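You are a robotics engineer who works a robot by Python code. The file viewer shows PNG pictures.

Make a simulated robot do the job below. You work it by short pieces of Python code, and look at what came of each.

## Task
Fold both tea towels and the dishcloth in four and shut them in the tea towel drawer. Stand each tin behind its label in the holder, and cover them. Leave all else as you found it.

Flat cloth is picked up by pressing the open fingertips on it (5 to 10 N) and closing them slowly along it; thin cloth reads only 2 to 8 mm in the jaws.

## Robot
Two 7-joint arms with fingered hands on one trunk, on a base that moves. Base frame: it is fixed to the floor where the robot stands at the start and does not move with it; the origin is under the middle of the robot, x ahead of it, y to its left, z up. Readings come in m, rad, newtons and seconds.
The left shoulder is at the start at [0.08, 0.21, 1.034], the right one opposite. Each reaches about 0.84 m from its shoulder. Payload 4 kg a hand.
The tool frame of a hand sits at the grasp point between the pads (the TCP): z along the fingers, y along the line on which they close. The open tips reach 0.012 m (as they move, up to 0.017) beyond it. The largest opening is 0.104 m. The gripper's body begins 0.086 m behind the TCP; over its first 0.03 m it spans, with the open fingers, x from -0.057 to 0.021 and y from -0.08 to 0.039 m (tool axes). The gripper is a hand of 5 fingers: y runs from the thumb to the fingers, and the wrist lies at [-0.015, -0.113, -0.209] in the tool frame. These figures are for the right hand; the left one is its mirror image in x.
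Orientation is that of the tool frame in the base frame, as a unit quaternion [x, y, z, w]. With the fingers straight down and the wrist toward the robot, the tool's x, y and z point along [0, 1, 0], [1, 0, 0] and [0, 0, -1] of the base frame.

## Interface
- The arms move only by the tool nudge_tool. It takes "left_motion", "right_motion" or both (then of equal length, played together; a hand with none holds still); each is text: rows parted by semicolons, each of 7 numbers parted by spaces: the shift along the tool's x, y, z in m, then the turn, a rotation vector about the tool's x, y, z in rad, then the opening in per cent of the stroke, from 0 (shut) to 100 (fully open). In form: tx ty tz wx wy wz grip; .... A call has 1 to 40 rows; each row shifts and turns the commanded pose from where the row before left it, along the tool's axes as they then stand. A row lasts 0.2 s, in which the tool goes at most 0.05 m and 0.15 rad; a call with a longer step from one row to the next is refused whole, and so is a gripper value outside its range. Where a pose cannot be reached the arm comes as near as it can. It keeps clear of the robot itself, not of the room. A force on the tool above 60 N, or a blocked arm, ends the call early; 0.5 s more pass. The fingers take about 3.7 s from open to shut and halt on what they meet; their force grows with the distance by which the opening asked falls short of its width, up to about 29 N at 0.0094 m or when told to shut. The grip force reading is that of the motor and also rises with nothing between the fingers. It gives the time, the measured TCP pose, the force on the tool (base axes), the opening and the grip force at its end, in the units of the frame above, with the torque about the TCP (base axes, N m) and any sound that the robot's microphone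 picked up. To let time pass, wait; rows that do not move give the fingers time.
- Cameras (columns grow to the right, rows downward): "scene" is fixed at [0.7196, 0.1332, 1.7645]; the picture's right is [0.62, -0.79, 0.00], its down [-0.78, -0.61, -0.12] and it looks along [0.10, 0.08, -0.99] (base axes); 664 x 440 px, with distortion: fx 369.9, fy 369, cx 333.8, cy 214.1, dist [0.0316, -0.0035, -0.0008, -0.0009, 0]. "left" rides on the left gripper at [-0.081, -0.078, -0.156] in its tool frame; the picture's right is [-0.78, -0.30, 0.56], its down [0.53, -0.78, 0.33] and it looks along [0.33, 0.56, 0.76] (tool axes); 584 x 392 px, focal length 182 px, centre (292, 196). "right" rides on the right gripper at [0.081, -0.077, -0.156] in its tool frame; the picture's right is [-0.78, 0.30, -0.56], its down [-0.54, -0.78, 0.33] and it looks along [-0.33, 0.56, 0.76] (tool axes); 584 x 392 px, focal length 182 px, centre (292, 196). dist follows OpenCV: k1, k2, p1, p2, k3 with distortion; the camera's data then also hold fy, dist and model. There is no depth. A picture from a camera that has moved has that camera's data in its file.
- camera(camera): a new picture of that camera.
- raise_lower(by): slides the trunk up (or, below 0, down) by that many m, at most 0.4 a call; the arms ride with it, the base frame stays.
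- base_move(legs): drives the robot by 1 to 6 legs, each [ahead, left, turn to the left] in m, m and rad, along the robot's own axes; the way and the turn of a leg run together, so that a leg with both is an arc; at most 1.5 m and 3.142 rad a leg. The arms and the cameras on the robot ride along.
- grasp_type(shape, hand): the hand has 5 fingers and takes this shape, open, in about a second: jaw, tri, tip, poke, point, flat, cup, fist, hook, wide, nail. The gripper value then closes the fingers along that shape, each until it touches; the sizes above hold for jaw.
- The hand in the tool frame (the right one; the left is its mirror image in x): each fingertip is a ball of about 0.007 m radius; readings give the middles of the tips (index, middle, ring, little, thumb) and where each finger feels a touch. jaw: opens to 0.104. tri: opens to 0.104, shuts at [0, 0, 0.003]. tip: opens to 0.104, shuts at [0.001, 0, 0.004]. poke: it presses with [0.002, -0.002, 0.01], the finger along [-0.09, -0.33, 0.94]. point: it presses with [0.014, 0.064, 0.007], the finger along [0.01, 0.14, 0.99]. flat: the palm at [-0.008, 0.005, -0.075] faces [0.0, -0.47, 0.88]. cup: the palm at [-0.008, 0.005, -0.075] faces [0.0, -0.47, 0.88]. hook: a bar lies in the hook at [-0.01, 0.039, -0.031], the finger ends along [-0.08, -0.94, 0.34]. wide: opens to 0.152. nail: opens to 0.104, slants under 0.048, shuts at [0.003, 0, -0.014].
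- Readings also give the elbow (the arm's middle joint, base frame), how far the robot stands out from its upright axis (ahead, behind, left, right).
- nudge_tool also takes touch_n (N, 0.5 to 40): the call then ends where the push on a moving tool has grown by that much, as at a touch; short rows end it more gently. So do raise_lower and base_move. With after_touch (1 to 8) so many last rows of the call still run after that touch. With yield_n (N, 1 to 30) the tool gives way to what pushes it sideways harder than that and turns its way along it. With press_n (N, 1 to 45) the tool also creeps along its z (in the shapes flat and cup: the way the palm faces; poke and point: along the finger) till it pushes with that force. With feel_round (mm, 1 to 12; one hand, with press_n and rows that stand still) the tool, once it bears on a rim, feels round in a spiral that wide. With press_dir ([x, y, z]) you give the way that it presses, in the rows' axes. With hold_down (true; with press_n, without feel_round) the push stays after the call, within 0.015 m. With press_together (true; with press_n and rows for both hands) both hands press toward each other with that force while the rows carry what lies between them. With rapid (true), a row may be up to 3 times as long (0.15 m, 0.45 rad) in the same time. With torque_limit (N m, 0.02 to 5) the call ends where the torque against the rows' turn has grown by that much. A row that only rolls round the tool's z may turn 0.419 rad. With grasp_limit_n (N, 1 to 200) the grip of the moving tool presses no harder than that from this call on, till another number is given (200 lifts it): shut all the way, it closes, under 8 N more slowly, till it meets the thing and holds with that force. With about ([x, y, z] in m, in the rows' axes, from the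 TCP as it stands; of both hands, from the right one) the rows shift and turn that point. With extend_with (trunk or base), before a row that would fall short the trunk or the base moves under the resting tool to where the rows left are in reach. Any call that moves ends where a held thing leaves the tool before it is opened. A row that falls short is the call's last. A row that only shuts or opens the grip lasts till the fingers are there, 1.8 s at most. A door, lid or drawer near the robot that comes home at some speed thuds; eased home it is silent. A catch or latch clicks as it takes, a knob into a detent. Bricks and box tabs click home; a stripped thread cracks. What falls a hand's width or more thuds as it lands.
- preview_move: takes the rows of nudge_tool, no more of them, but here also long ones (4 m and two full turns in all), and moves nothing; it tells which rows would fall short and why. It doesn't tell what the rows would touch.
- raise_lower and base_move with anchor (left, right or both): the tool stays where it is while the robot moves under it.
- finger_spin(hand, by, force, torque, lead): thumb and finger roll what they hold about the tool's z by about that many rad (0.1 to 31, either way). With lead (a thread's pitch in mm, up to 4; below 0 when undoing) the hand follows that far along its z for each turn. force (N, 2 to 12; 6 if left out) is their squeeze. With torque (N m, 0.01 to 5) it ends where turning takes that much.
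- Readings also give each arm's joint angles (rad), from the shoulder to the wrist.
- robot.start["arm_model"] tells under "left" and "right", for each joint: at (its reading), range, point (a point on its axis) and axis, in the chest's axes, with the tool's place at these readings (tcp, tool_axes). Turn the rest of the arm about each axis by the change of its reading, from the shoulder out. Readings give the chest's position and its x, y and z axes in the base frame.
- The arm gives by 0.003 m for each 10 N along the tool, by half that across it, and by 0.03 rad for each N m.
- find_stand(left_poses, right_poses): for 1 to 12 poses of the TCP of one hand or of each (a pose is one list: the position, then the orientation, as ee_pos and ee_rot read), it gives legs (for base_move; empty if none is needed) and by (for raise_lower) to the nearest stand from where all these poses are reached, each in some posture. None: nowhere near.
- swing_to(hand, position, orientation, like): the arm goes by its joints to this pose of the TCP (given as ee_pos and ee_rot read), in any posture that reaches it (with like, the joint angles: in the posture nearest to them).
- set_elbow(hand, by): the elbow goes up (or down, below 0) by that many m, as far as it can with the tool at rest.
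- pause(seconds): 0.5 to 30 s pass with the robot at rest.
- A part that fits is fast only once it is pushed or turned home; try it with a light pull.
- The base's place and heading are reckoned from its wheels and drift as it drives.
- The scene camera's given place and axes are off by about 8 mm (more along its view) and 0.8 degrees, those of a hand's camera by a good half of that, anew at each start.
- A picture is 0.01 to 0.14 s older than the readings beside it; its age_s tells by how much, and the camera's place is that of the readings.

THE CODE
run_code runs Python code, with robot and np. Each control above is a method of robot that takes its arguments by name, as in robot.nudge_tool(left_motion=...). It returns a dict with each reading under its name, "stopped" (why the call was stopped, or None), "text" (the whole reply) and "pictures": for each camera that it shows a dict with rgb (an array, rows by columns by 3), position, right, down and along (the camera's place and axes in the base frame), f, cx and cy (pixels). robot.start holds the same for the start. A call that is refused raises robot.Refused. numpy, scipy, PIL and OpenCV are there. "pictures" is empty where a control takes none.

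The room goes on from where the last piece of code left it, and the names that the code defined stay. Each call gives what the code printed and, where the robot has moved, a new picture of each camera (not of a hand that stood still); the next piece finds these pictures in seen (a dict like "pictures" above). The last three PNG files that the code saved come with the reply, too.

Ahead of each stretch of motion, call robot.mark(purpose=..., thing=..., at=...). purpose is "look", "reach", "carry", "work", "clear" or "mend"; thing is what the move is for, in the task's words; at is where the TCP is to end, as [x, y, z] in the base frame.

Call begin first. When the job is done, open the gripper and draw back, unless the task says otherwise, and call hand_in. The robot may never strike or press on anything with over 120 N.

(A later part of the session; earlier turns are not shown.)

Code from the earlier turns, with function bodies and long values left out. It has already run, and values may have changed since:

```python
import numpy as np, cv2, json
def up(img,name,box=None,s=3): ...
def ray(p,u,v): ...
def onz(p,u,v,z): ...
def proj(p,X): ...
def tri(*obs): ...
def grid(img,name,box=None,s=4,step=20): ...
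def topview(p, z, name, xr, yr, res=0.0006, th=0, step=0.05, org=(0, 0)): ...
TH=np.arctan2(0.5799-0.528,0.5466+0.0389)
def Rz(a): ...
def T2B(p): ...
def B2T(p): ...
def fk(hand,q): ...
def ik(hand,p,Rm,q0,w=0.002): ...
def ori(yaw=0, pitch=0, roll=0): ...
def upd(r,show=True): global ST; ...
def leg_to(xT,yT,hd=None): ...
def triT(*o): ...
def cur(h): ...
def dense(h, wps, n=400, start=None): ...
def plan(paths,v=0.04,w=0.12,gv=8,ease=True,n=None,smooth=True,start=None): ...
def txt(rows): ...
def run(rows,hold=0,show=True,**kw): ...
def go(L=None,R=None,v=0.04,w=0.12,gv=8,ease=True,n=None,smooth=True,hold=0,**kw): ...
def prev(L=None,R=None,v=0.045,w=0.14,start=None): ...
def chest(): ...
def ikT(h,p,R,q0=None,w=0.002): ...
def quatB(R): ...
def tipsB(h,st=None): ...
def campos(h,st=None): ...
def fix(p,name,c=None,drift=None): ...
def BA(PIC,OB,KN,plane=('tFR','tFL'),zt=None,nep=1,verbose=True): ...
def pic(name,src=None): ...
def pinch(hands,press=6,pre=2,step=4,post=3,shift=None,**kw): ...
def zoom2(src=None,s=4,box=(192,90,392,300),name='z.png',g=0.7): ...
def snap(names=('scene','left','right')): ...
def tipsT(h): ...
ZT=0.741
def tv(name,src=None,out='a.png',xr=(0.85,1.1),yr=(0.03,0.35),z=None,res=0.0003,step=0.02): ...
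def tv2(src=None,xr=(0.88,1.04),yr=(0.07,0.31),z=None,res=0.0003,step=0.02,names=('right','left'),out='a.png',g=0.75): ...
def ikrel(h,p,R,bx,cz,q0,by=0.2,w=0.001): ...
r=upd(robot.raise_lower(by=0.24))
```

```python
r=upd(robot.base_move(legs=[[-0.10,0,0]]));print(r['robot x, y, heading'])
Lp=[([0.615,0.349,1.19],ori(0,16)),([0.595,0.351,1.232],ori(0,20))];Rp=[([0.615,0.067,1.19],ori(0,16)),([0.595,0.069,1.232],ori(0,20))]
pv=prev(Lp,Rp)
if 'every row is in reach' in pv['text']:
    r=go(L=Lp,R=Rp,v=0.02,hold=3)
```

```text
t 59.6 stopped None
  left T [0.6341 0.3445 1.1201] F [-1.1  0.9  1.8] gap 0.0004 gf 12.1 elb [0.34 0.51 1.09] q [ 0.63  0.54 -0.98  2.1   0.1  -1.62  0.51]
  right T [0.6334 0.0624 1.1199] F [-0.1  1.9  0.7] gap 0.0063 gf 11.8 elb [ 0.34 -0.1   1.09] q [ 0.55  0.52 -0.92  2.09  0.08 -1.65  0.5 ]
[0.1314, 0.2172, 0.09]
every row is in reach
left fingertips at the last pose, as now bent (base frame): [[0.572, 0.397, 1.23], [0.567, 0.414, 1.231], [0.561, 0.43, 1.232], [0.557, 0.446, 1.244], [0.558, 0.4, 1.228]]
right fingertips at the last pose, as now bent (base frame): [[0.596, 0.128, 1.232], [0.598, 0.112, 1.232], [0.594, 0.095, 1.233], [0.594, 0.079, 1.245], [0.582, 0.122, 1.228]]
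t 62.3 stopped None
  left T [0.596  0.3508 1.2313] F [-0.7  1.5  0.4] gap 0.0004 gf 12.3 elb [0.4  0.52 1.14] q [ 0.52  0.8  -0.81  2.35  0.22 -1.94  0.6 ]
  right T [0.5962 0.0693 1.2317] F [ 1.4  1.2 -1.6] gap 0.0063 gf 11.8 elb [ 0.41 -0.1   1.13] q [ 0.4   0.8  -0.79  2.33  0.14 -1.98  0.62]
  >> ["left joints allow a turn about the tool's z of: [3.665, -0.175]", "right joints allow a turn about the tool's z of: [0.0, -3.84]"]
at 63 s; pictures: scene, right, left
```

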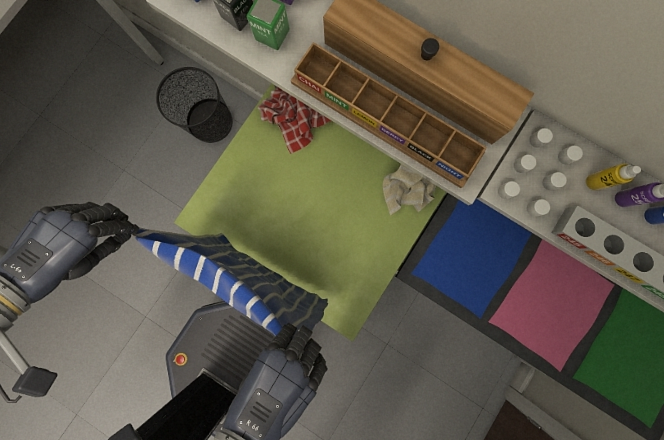

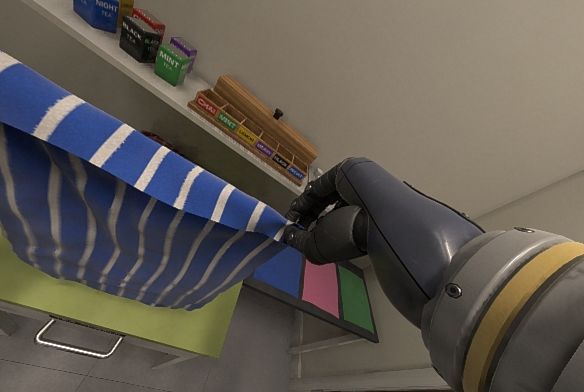

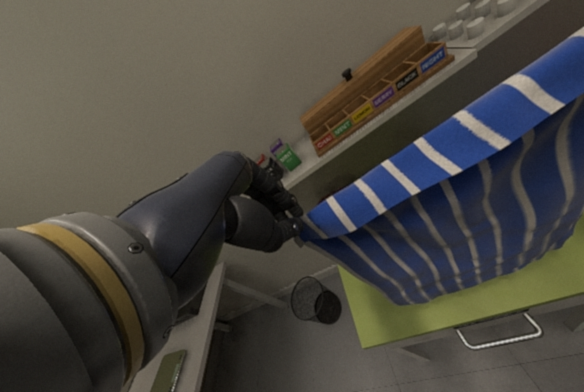

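```python
P4=dict(seen)
grid(seen['scene']['rgb'],'a.png',(130,210,360,350),7,10)
grid(seen['right']['rgb'],'b.png',(0,200,260,370),6,10)
grid(seen['left']['rgb'],'c.png',(340,200,584,360),6,10)
```

```text
at 63 s; pictures: a.png, b.png, c.png
```

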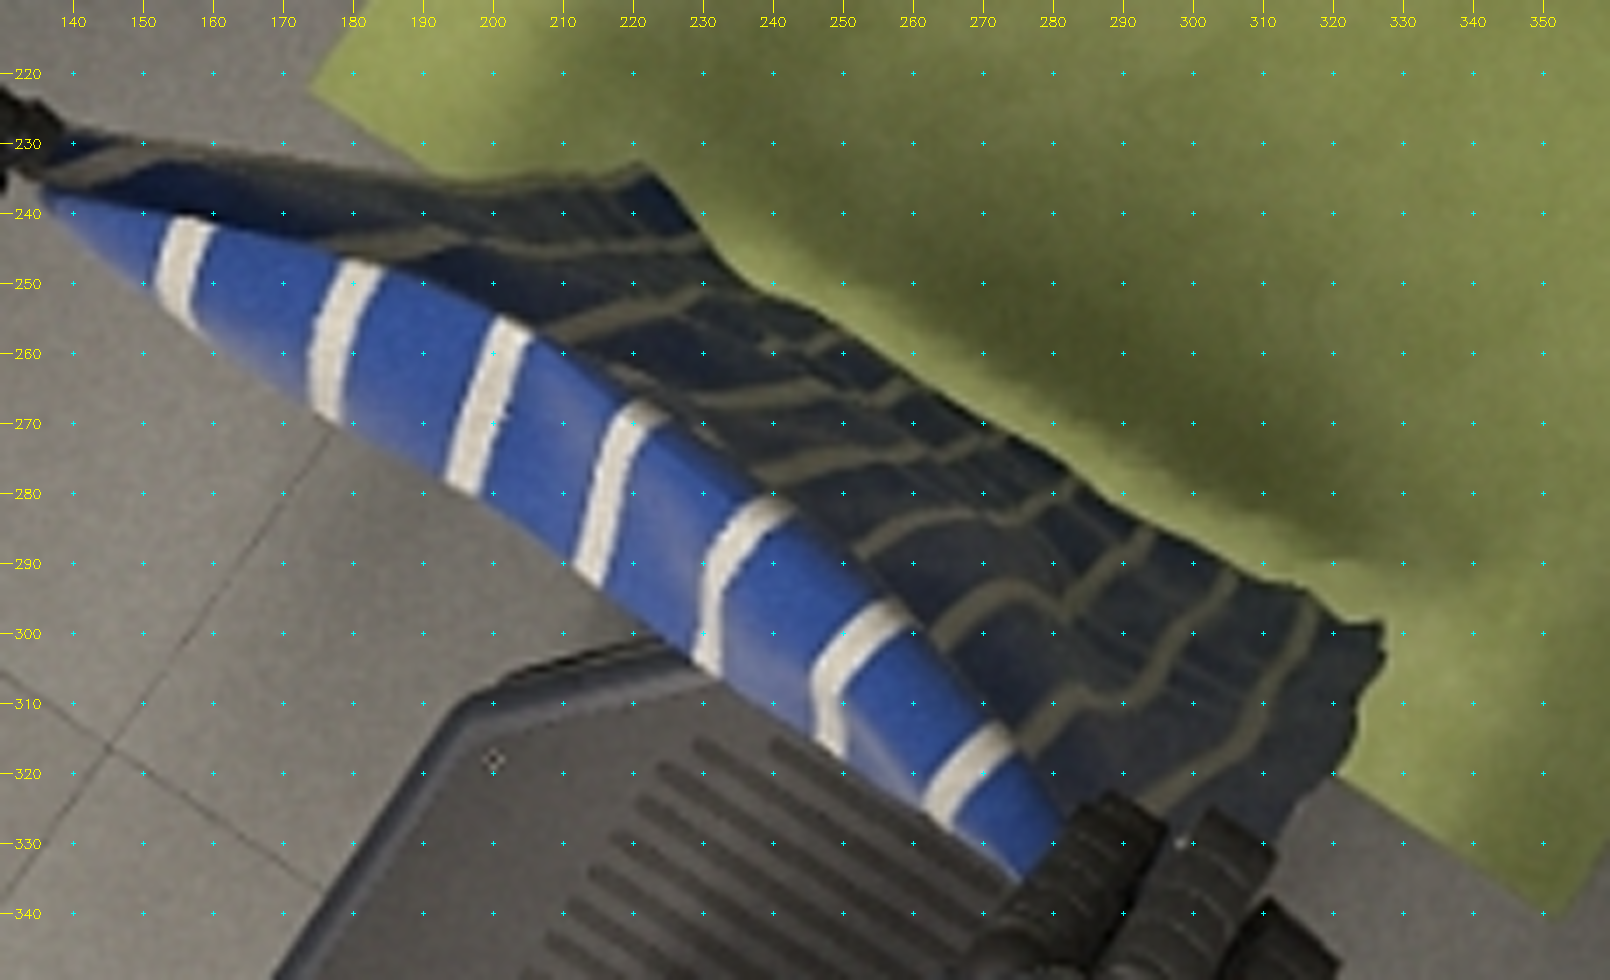

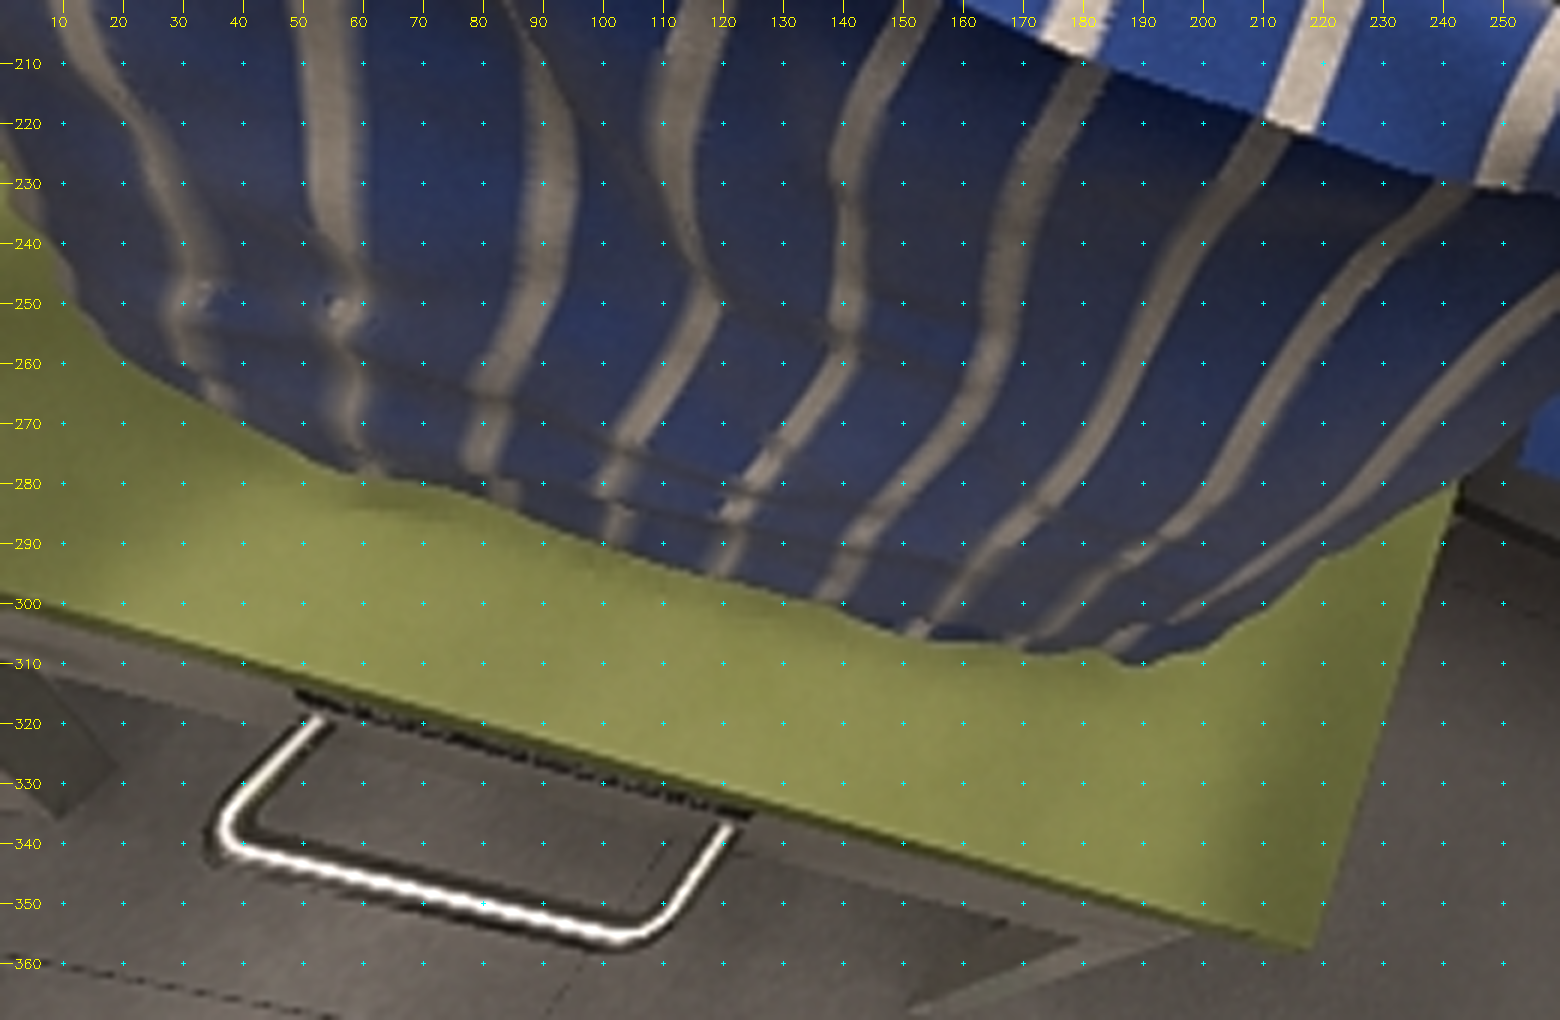

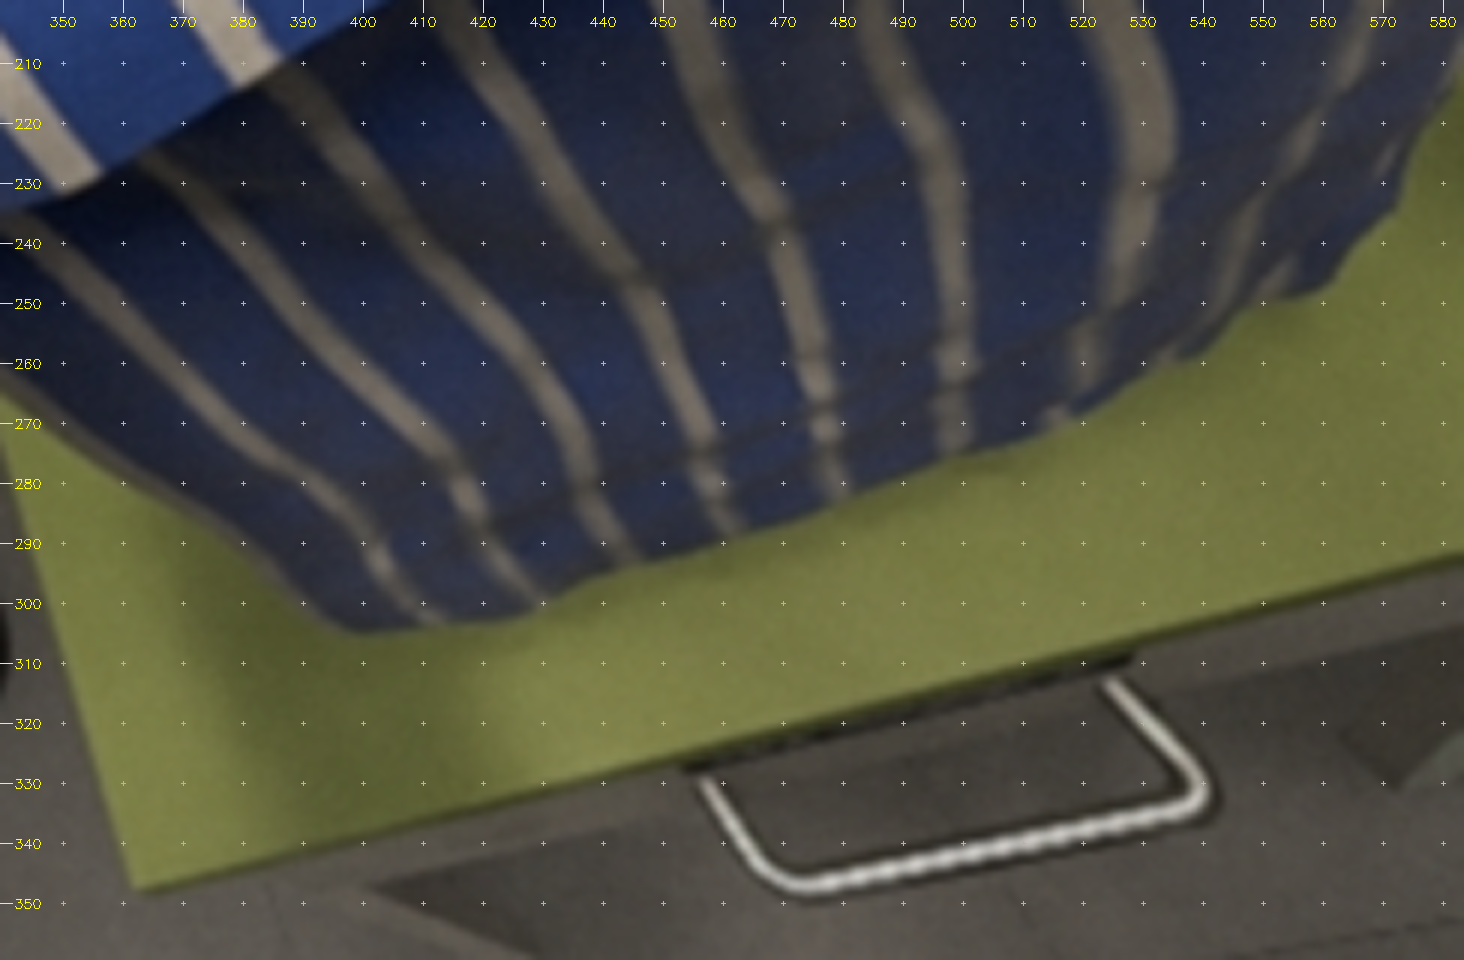

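```python
s4,r4,l4=pic('scene'),pic('right'),pic('left')
print('hem L',triT((s4,221.5,232.7),(l4,399,305)))
print('hem R',triT((s4,327,298.5),(r4,189,310.5)))
print('stripe5',triT((s4,272,271.5),(r4,119.5,295.5),(l4,480,283)),triT((s4,260,265),(r4,101,290.5),(l4,462,289)))
print('table FR',B2T(onz(r4,218.3,357.5,.74)),B2T(onz(s4,352.3,341,.74)))
print('table FL',B2T(onz(l4,361.3,347.3,.74)),B2T(onz(s4,173.3,222,.74)))
```

```text
hem L (array([0.6206, 0.3652, 0.7817]), [0.0019, 0.0019])
hem R (array([0.6264, 0.0412, 0.7701]), [0.0042, 0.0042])
stripe5 (array([0.608 , 0.1941, 0.7962]), [0.0018, 0.001, 0.0022]) (array([0.6062, 0.2285, 0.7999]), [0.002, 0.0009, 0.0015])
table FR [ 0.5608 -0.0798  0.74  ] [ 0.564  -0.0807  0.74  ]
table FL [0.5689 0.5093 0.74  ] [0.5698 0.5091 0.74  ]
at 63 s; pictures: none, as the robot has not moved
```

```python
robot.mark(purpose='work',thing='blue tea towel',at=T2B([0.66,0.069,0.756]).tolist())
def both(pts,yl,yr):
    return [([x,yl,z],ori(0,p)) for x,z,p in pts],[([x,yr,z],ori(0,p)) for x,z,p in pts]
Lp,Rp=both([(0.59,1.198,18),(0.66,1.177,14),(0.715,1.145,10),(0.775,1.085,6)],0.351,0.069)
r=go(L=Lp,R=Rp,v=0.022,hold=1)
P=snap();tv2(P,xr=(0.55,0.85),yr=(-0.02,0.44),res=0.0005,step=0.05,names=('right','left','scene'))
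```

```text
t 66.4 stopped None
  left T [0.7755 0.3513 1.0857] F [-0.3 -0.8 -0.5] gap 0.0004 gf 12.6 elb [0.41 0.51 1.14] q [ 0.42  0.82 -0.81  1.48  0.28 -1.35  0.48]
  right T [0.7755 0.0684 1.0863] F [0.3 1.8 1.6] gap 0.0063 gf 12.5 elb [ 0.42 -0.09  1.14] q [ 0.34  0.8  -0.78  1.48  0.22 -1.36  0.5 ]
  >> ["left joints allow a turn about the tool's z of: [2.094, -2.094]", "right joints allow a turn about the tool's z of: [2.094, -2.094]"]
at 67 s; pictures: scene, right, left, a.png
```

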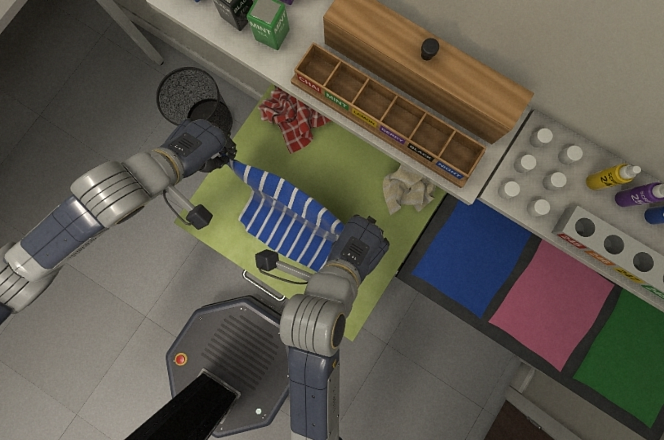

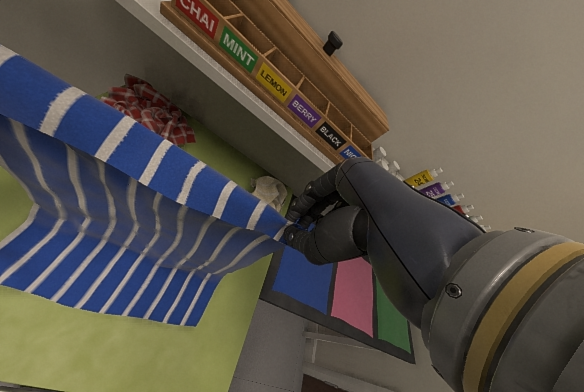

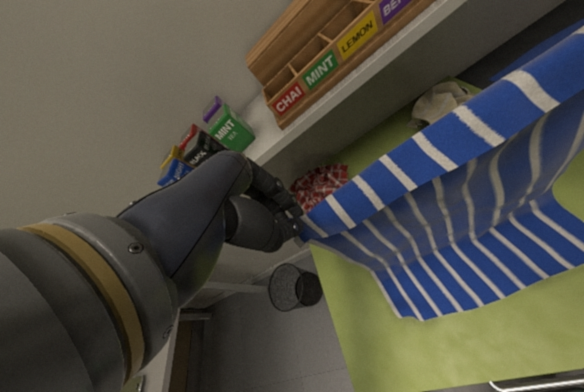

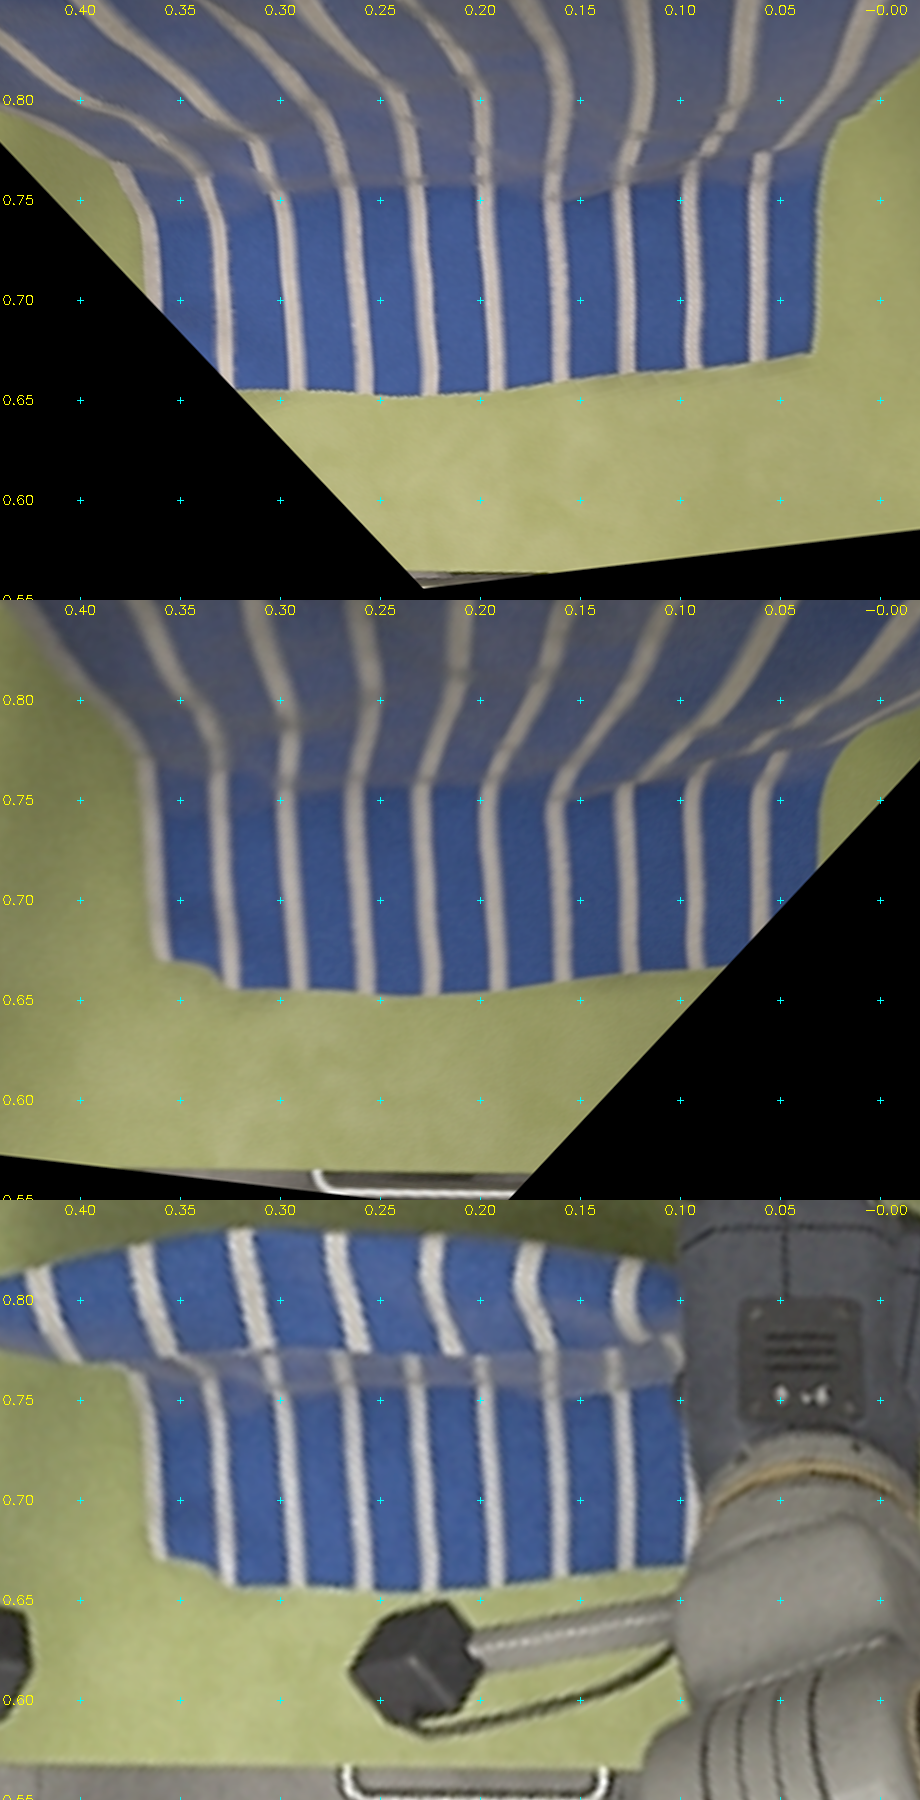

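```python
pts=[(0.83,1.028,18,0.346,0.064),(0.868,0.975,24,0.342,0.06),(0.845,0.925,18,0.339,0.057),(0.785,0.865,8,0.337,0.055),(0.735,0.81,2,0.337,0.055),(0.712,0.778,0,0.337,0.055)]
Lp=[([x,a,z],ori(0,p)) for x,z,p,a,b in pts];Rp=[([x,b,z],ori(0,p)) for x,z,p,a,b in pts]
pv=prev(Lp,Rp)
if 'every row is in reach' in pv['text']:
    r=go(L=Lp,R=Rp,v=0.024,hold=1)
    P=snap();tv2(P,xr=(0.62,0.95),yr=(-0.02,0.42),res=0.00055,step=0.05,names=('right','left'));tv('scene',P,'b.png',xr=(0.6,1.0),yr=(-0.08,0.48),res=0.0005,step=0.05)
```

```text
every row is in reach
left fingertips at the last pose, as now bent (base frame): [[0.689, 0.394, 0.774], [0.684, 0.412, 0.776], [0.679, 0.427, 0.779], [0.679, 0.443, 0.791], [0.675, 0.398, 0.777]]
right fingertips at the last pose, as now bent (base frame): [[0.712, 0.123, 0.775], [0.713, 0.107, 0.775], [0.71, 0.09, 0.778], [0.714, 0.075, 0.79], [0.697, 0.117, 0.777]]
t 71.7 stopped None
  left T [0.7127 0.3382 0.7783] F [ 0.1 -1.3  1.1] gap 0.0004 gf 11.9 elb [0.33 0.46 1.08] q [ 0.35  0.44 -0.91  0.91 -0.02 -0.64  0.62]
  right T [0.7104 0.054  0.7785] F [1.4 2.5 1.7] gap 0.0063 gf 12.0 elb [ 0.33 -0.06  1.07] q [ 0.36  0.42 -0.87  0.92 -0.03 -0.64  0.57]
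  >> ["left joints allow a turn about the tool's z of: [1.222, -1.222]", "right joints allow a turn about the tool's z of: [1.222, -1.222]"]
at 72 s; pictures: scene, right, left, a.png, b.png
```

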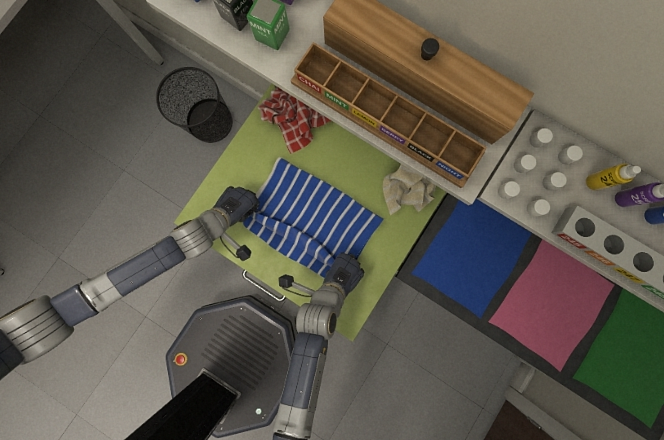

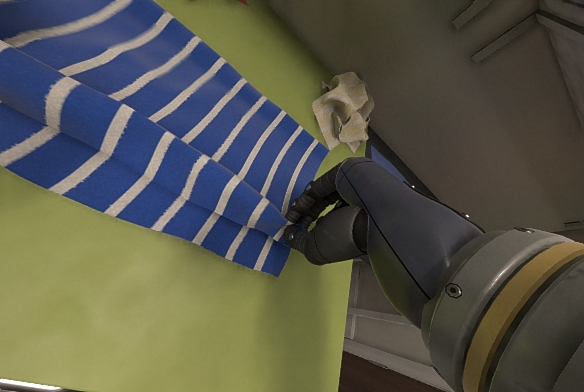

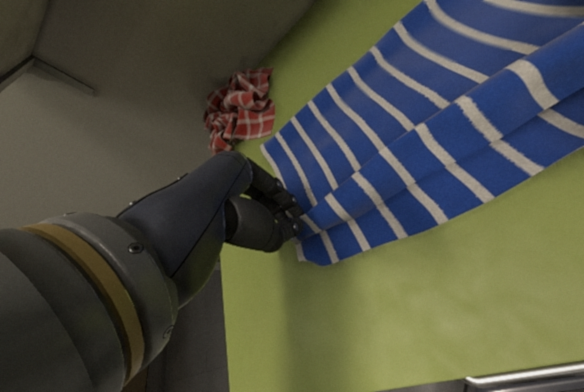

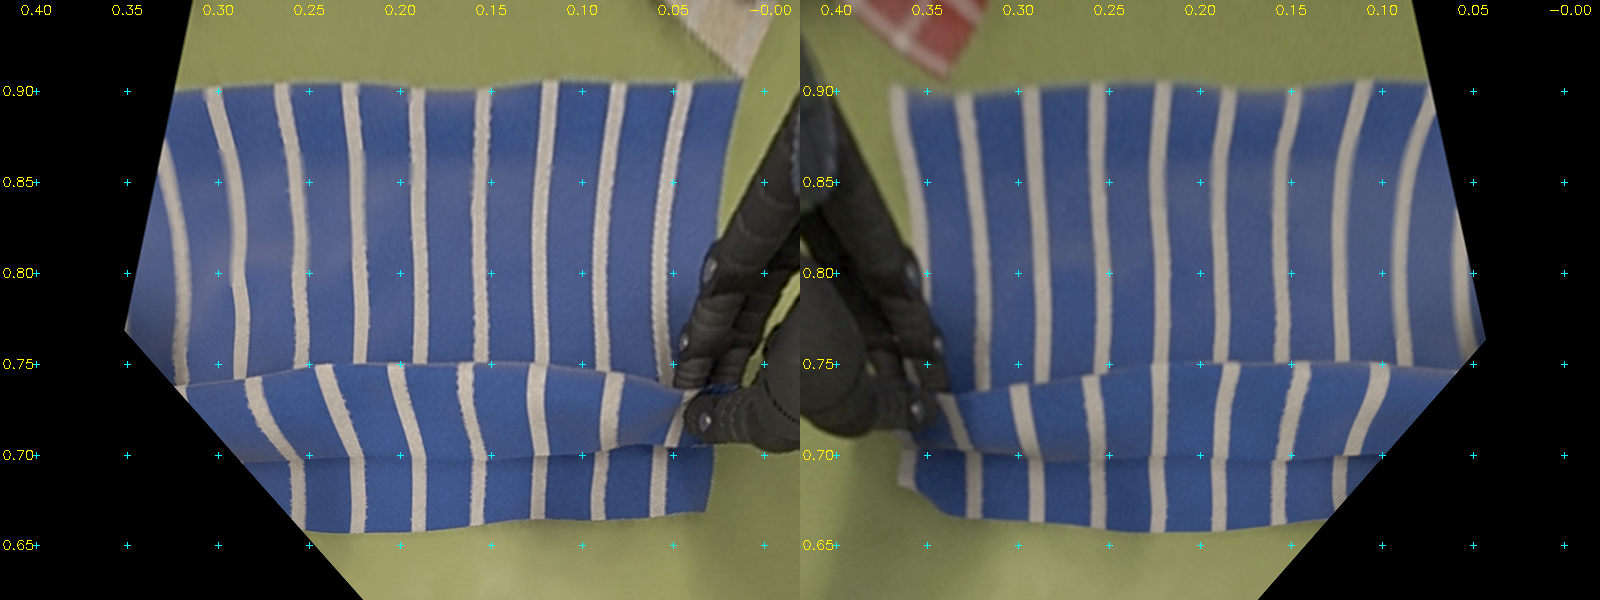

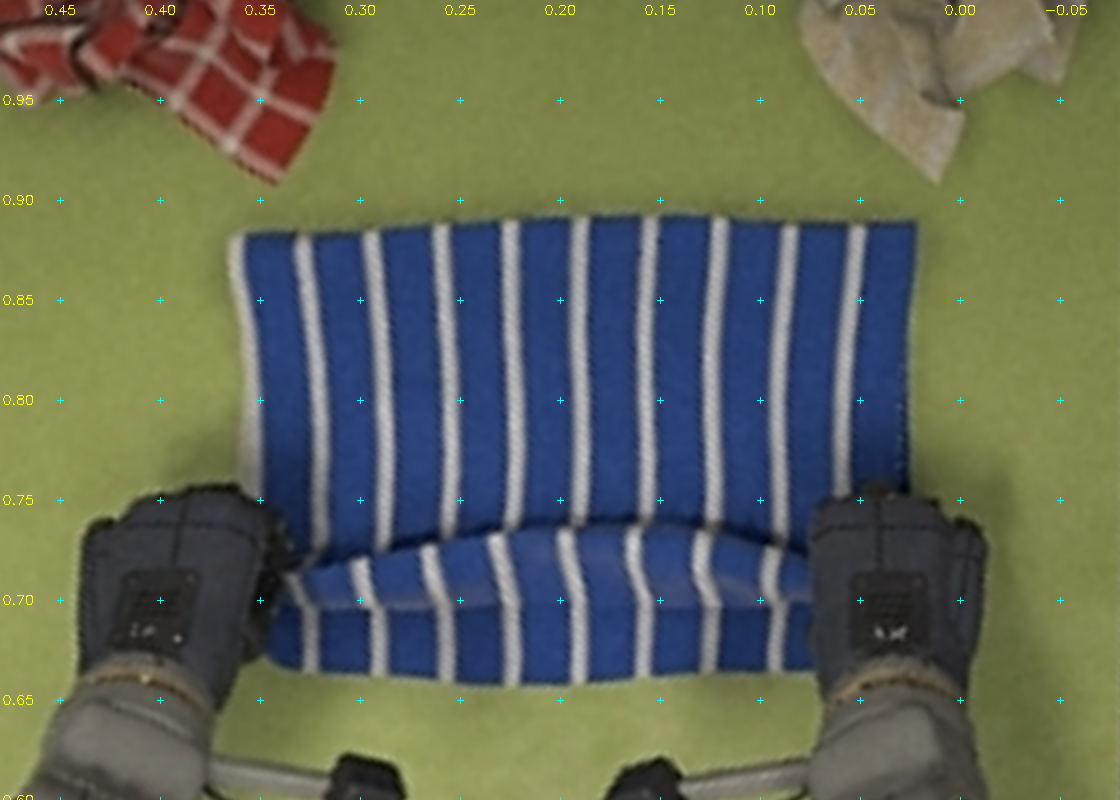

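```python
pts=[(0.700,0.779,-14),(0.699,0.765,-12),(0.701,0.7575,-2)]
Lp=[([x,0.338,z],ori(0,p)) for x,z,p in pts];Rp=[([x,0.055,z],ori(0,p)) for x,z,p in pts]
r=go(L=Lp,R=Rp,v=0.01,w=0.08)
robot.mark(purpose='clear',thing='blue tea towel',at=T2B([0.68,0.055,0.80]).tolist())
GR={'left':3.,'right':6.}
r=go(L=[([0.682,0.338,0.7575],ori(0,-1),42),([0.68,0.342,0.80],ori(0,0),45)],R=[([0.682,0.055,0.7575],ori(0,-1),42),([0.68,0.05,0.80],ori(0,0),45)],gv=5,v=0.02,smooth=False)
P=snap();tv2(P,xr=(0.62,0.95),yr=(-0.02,0.42),res=0.00055,step=0.05,names=('right','left'))
```

```text
t 73.9 stopped None
  left T [0.7017 0.338  0.7571] F [ 0.2 -0.1  0.6] gap 0.0004 gf 12.6 elb [0.33 0.46 1.08] q [ 0.34  0.44 -0.94  0.84  0.   -0.59  0.63]
  right T [0.7008 0.0551 0.7572] F [0.4 1.8 2.6] gap 0.0063 gf 12.4 elb [ 0.33 -0.06  1.08] q [ 0.35  0.43 -0.9   0.85  0.01 -0.6   0.58]
  >> ["left joints allow a turn about the tool's z of: [0.524, -1.222]", "right joints allow a turn about the tool's z of: [1.222, -1.222]"]
t 76.8 stopped None
  left T [0.6788 0.3424 0.8007] F [-0.1 -0.3  0.6] gap 0.0469 gf 0.0 elb [0.29 0.46 1.06] q [ 0.53  0.3  -0.97  1.15 -0.07 -0.74  0.53]
  right T [0.6801 0.0496 0.8002] F [-1.1  2.3  0.4] gap 0.0457 gf 0.1 elb [ 0.28 -0.06  1.06] q [ 0.51  0.28 -0.89  1.15 -0.06 -0.72  0.46]
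  >> ["left joints allow a turn about the tool's z of: [1.745, -1.745]", "right joints allow a turn about the tool's z of: [1.745, -1.745]"]
at 77 s; pictures: scene, right, left, a.png
```

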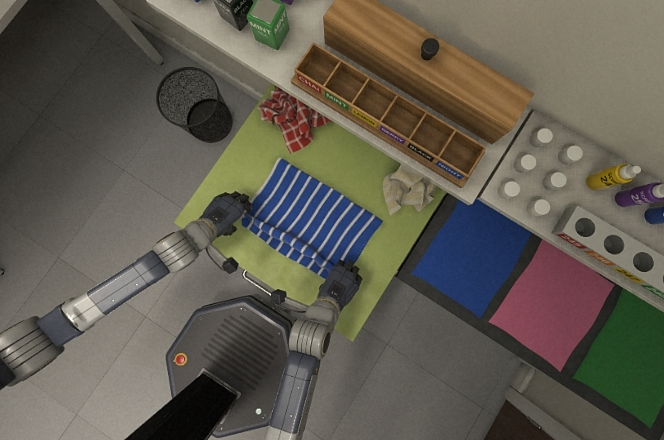

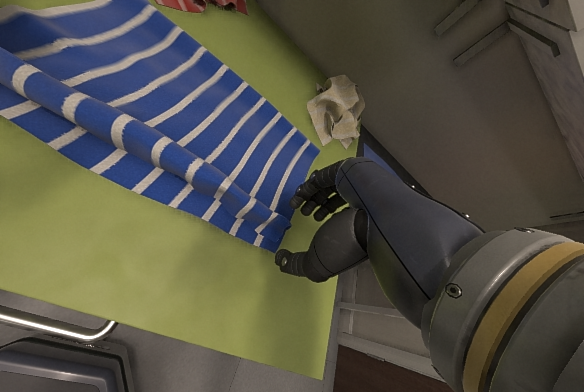

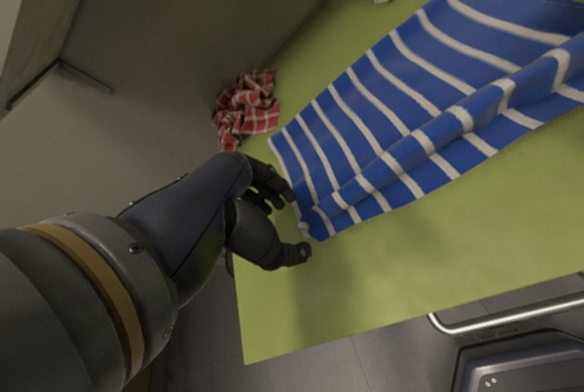

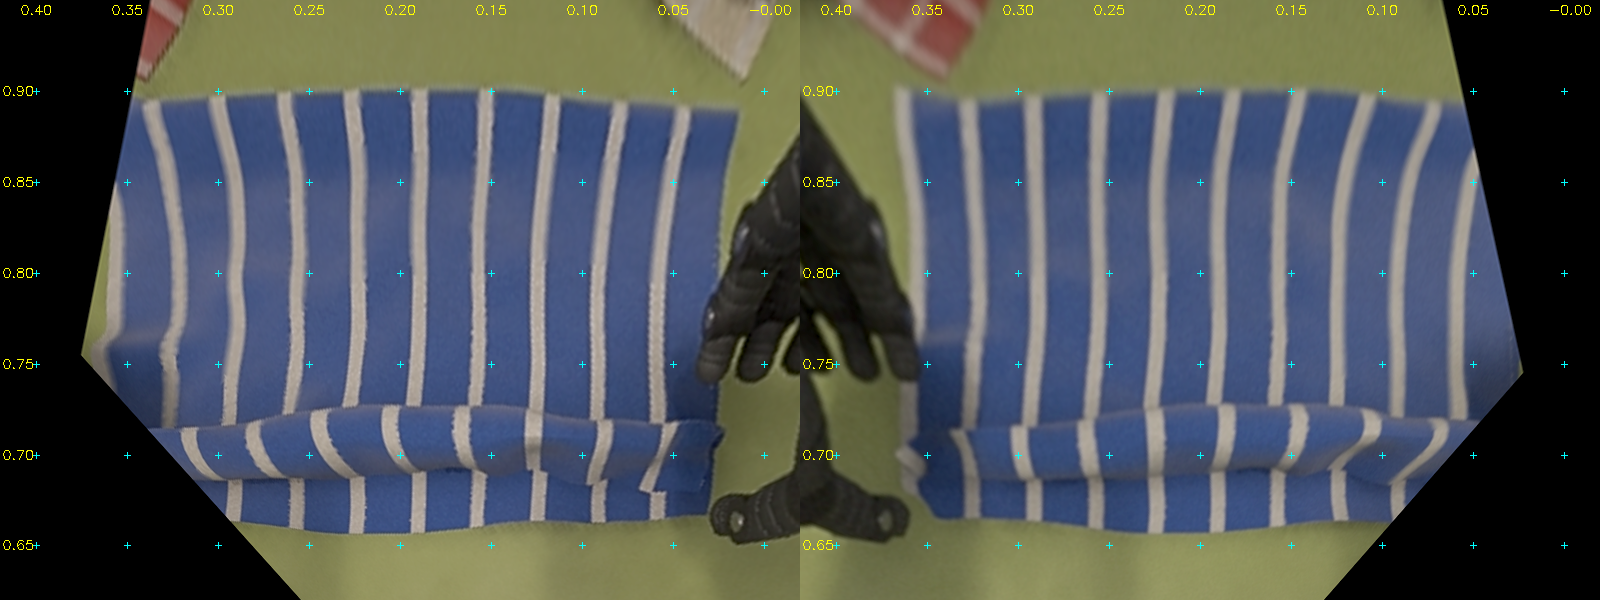

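```python
def big(n,box,name,s=6,src=None,g=0.7):
    im=(src or seen)[n]['rgb'];im=(255*(im/255.)**g).astype(np.uint8);grid(im,name,box,s,10)
big('right',(60,80,320,270),'a.png');big('left',(270,70,530,260),'b.png');big('scene',(230,150,390,290),'c.png',9)
```

```text
at 77 s; pictures: a.png, b.png, c.png
```

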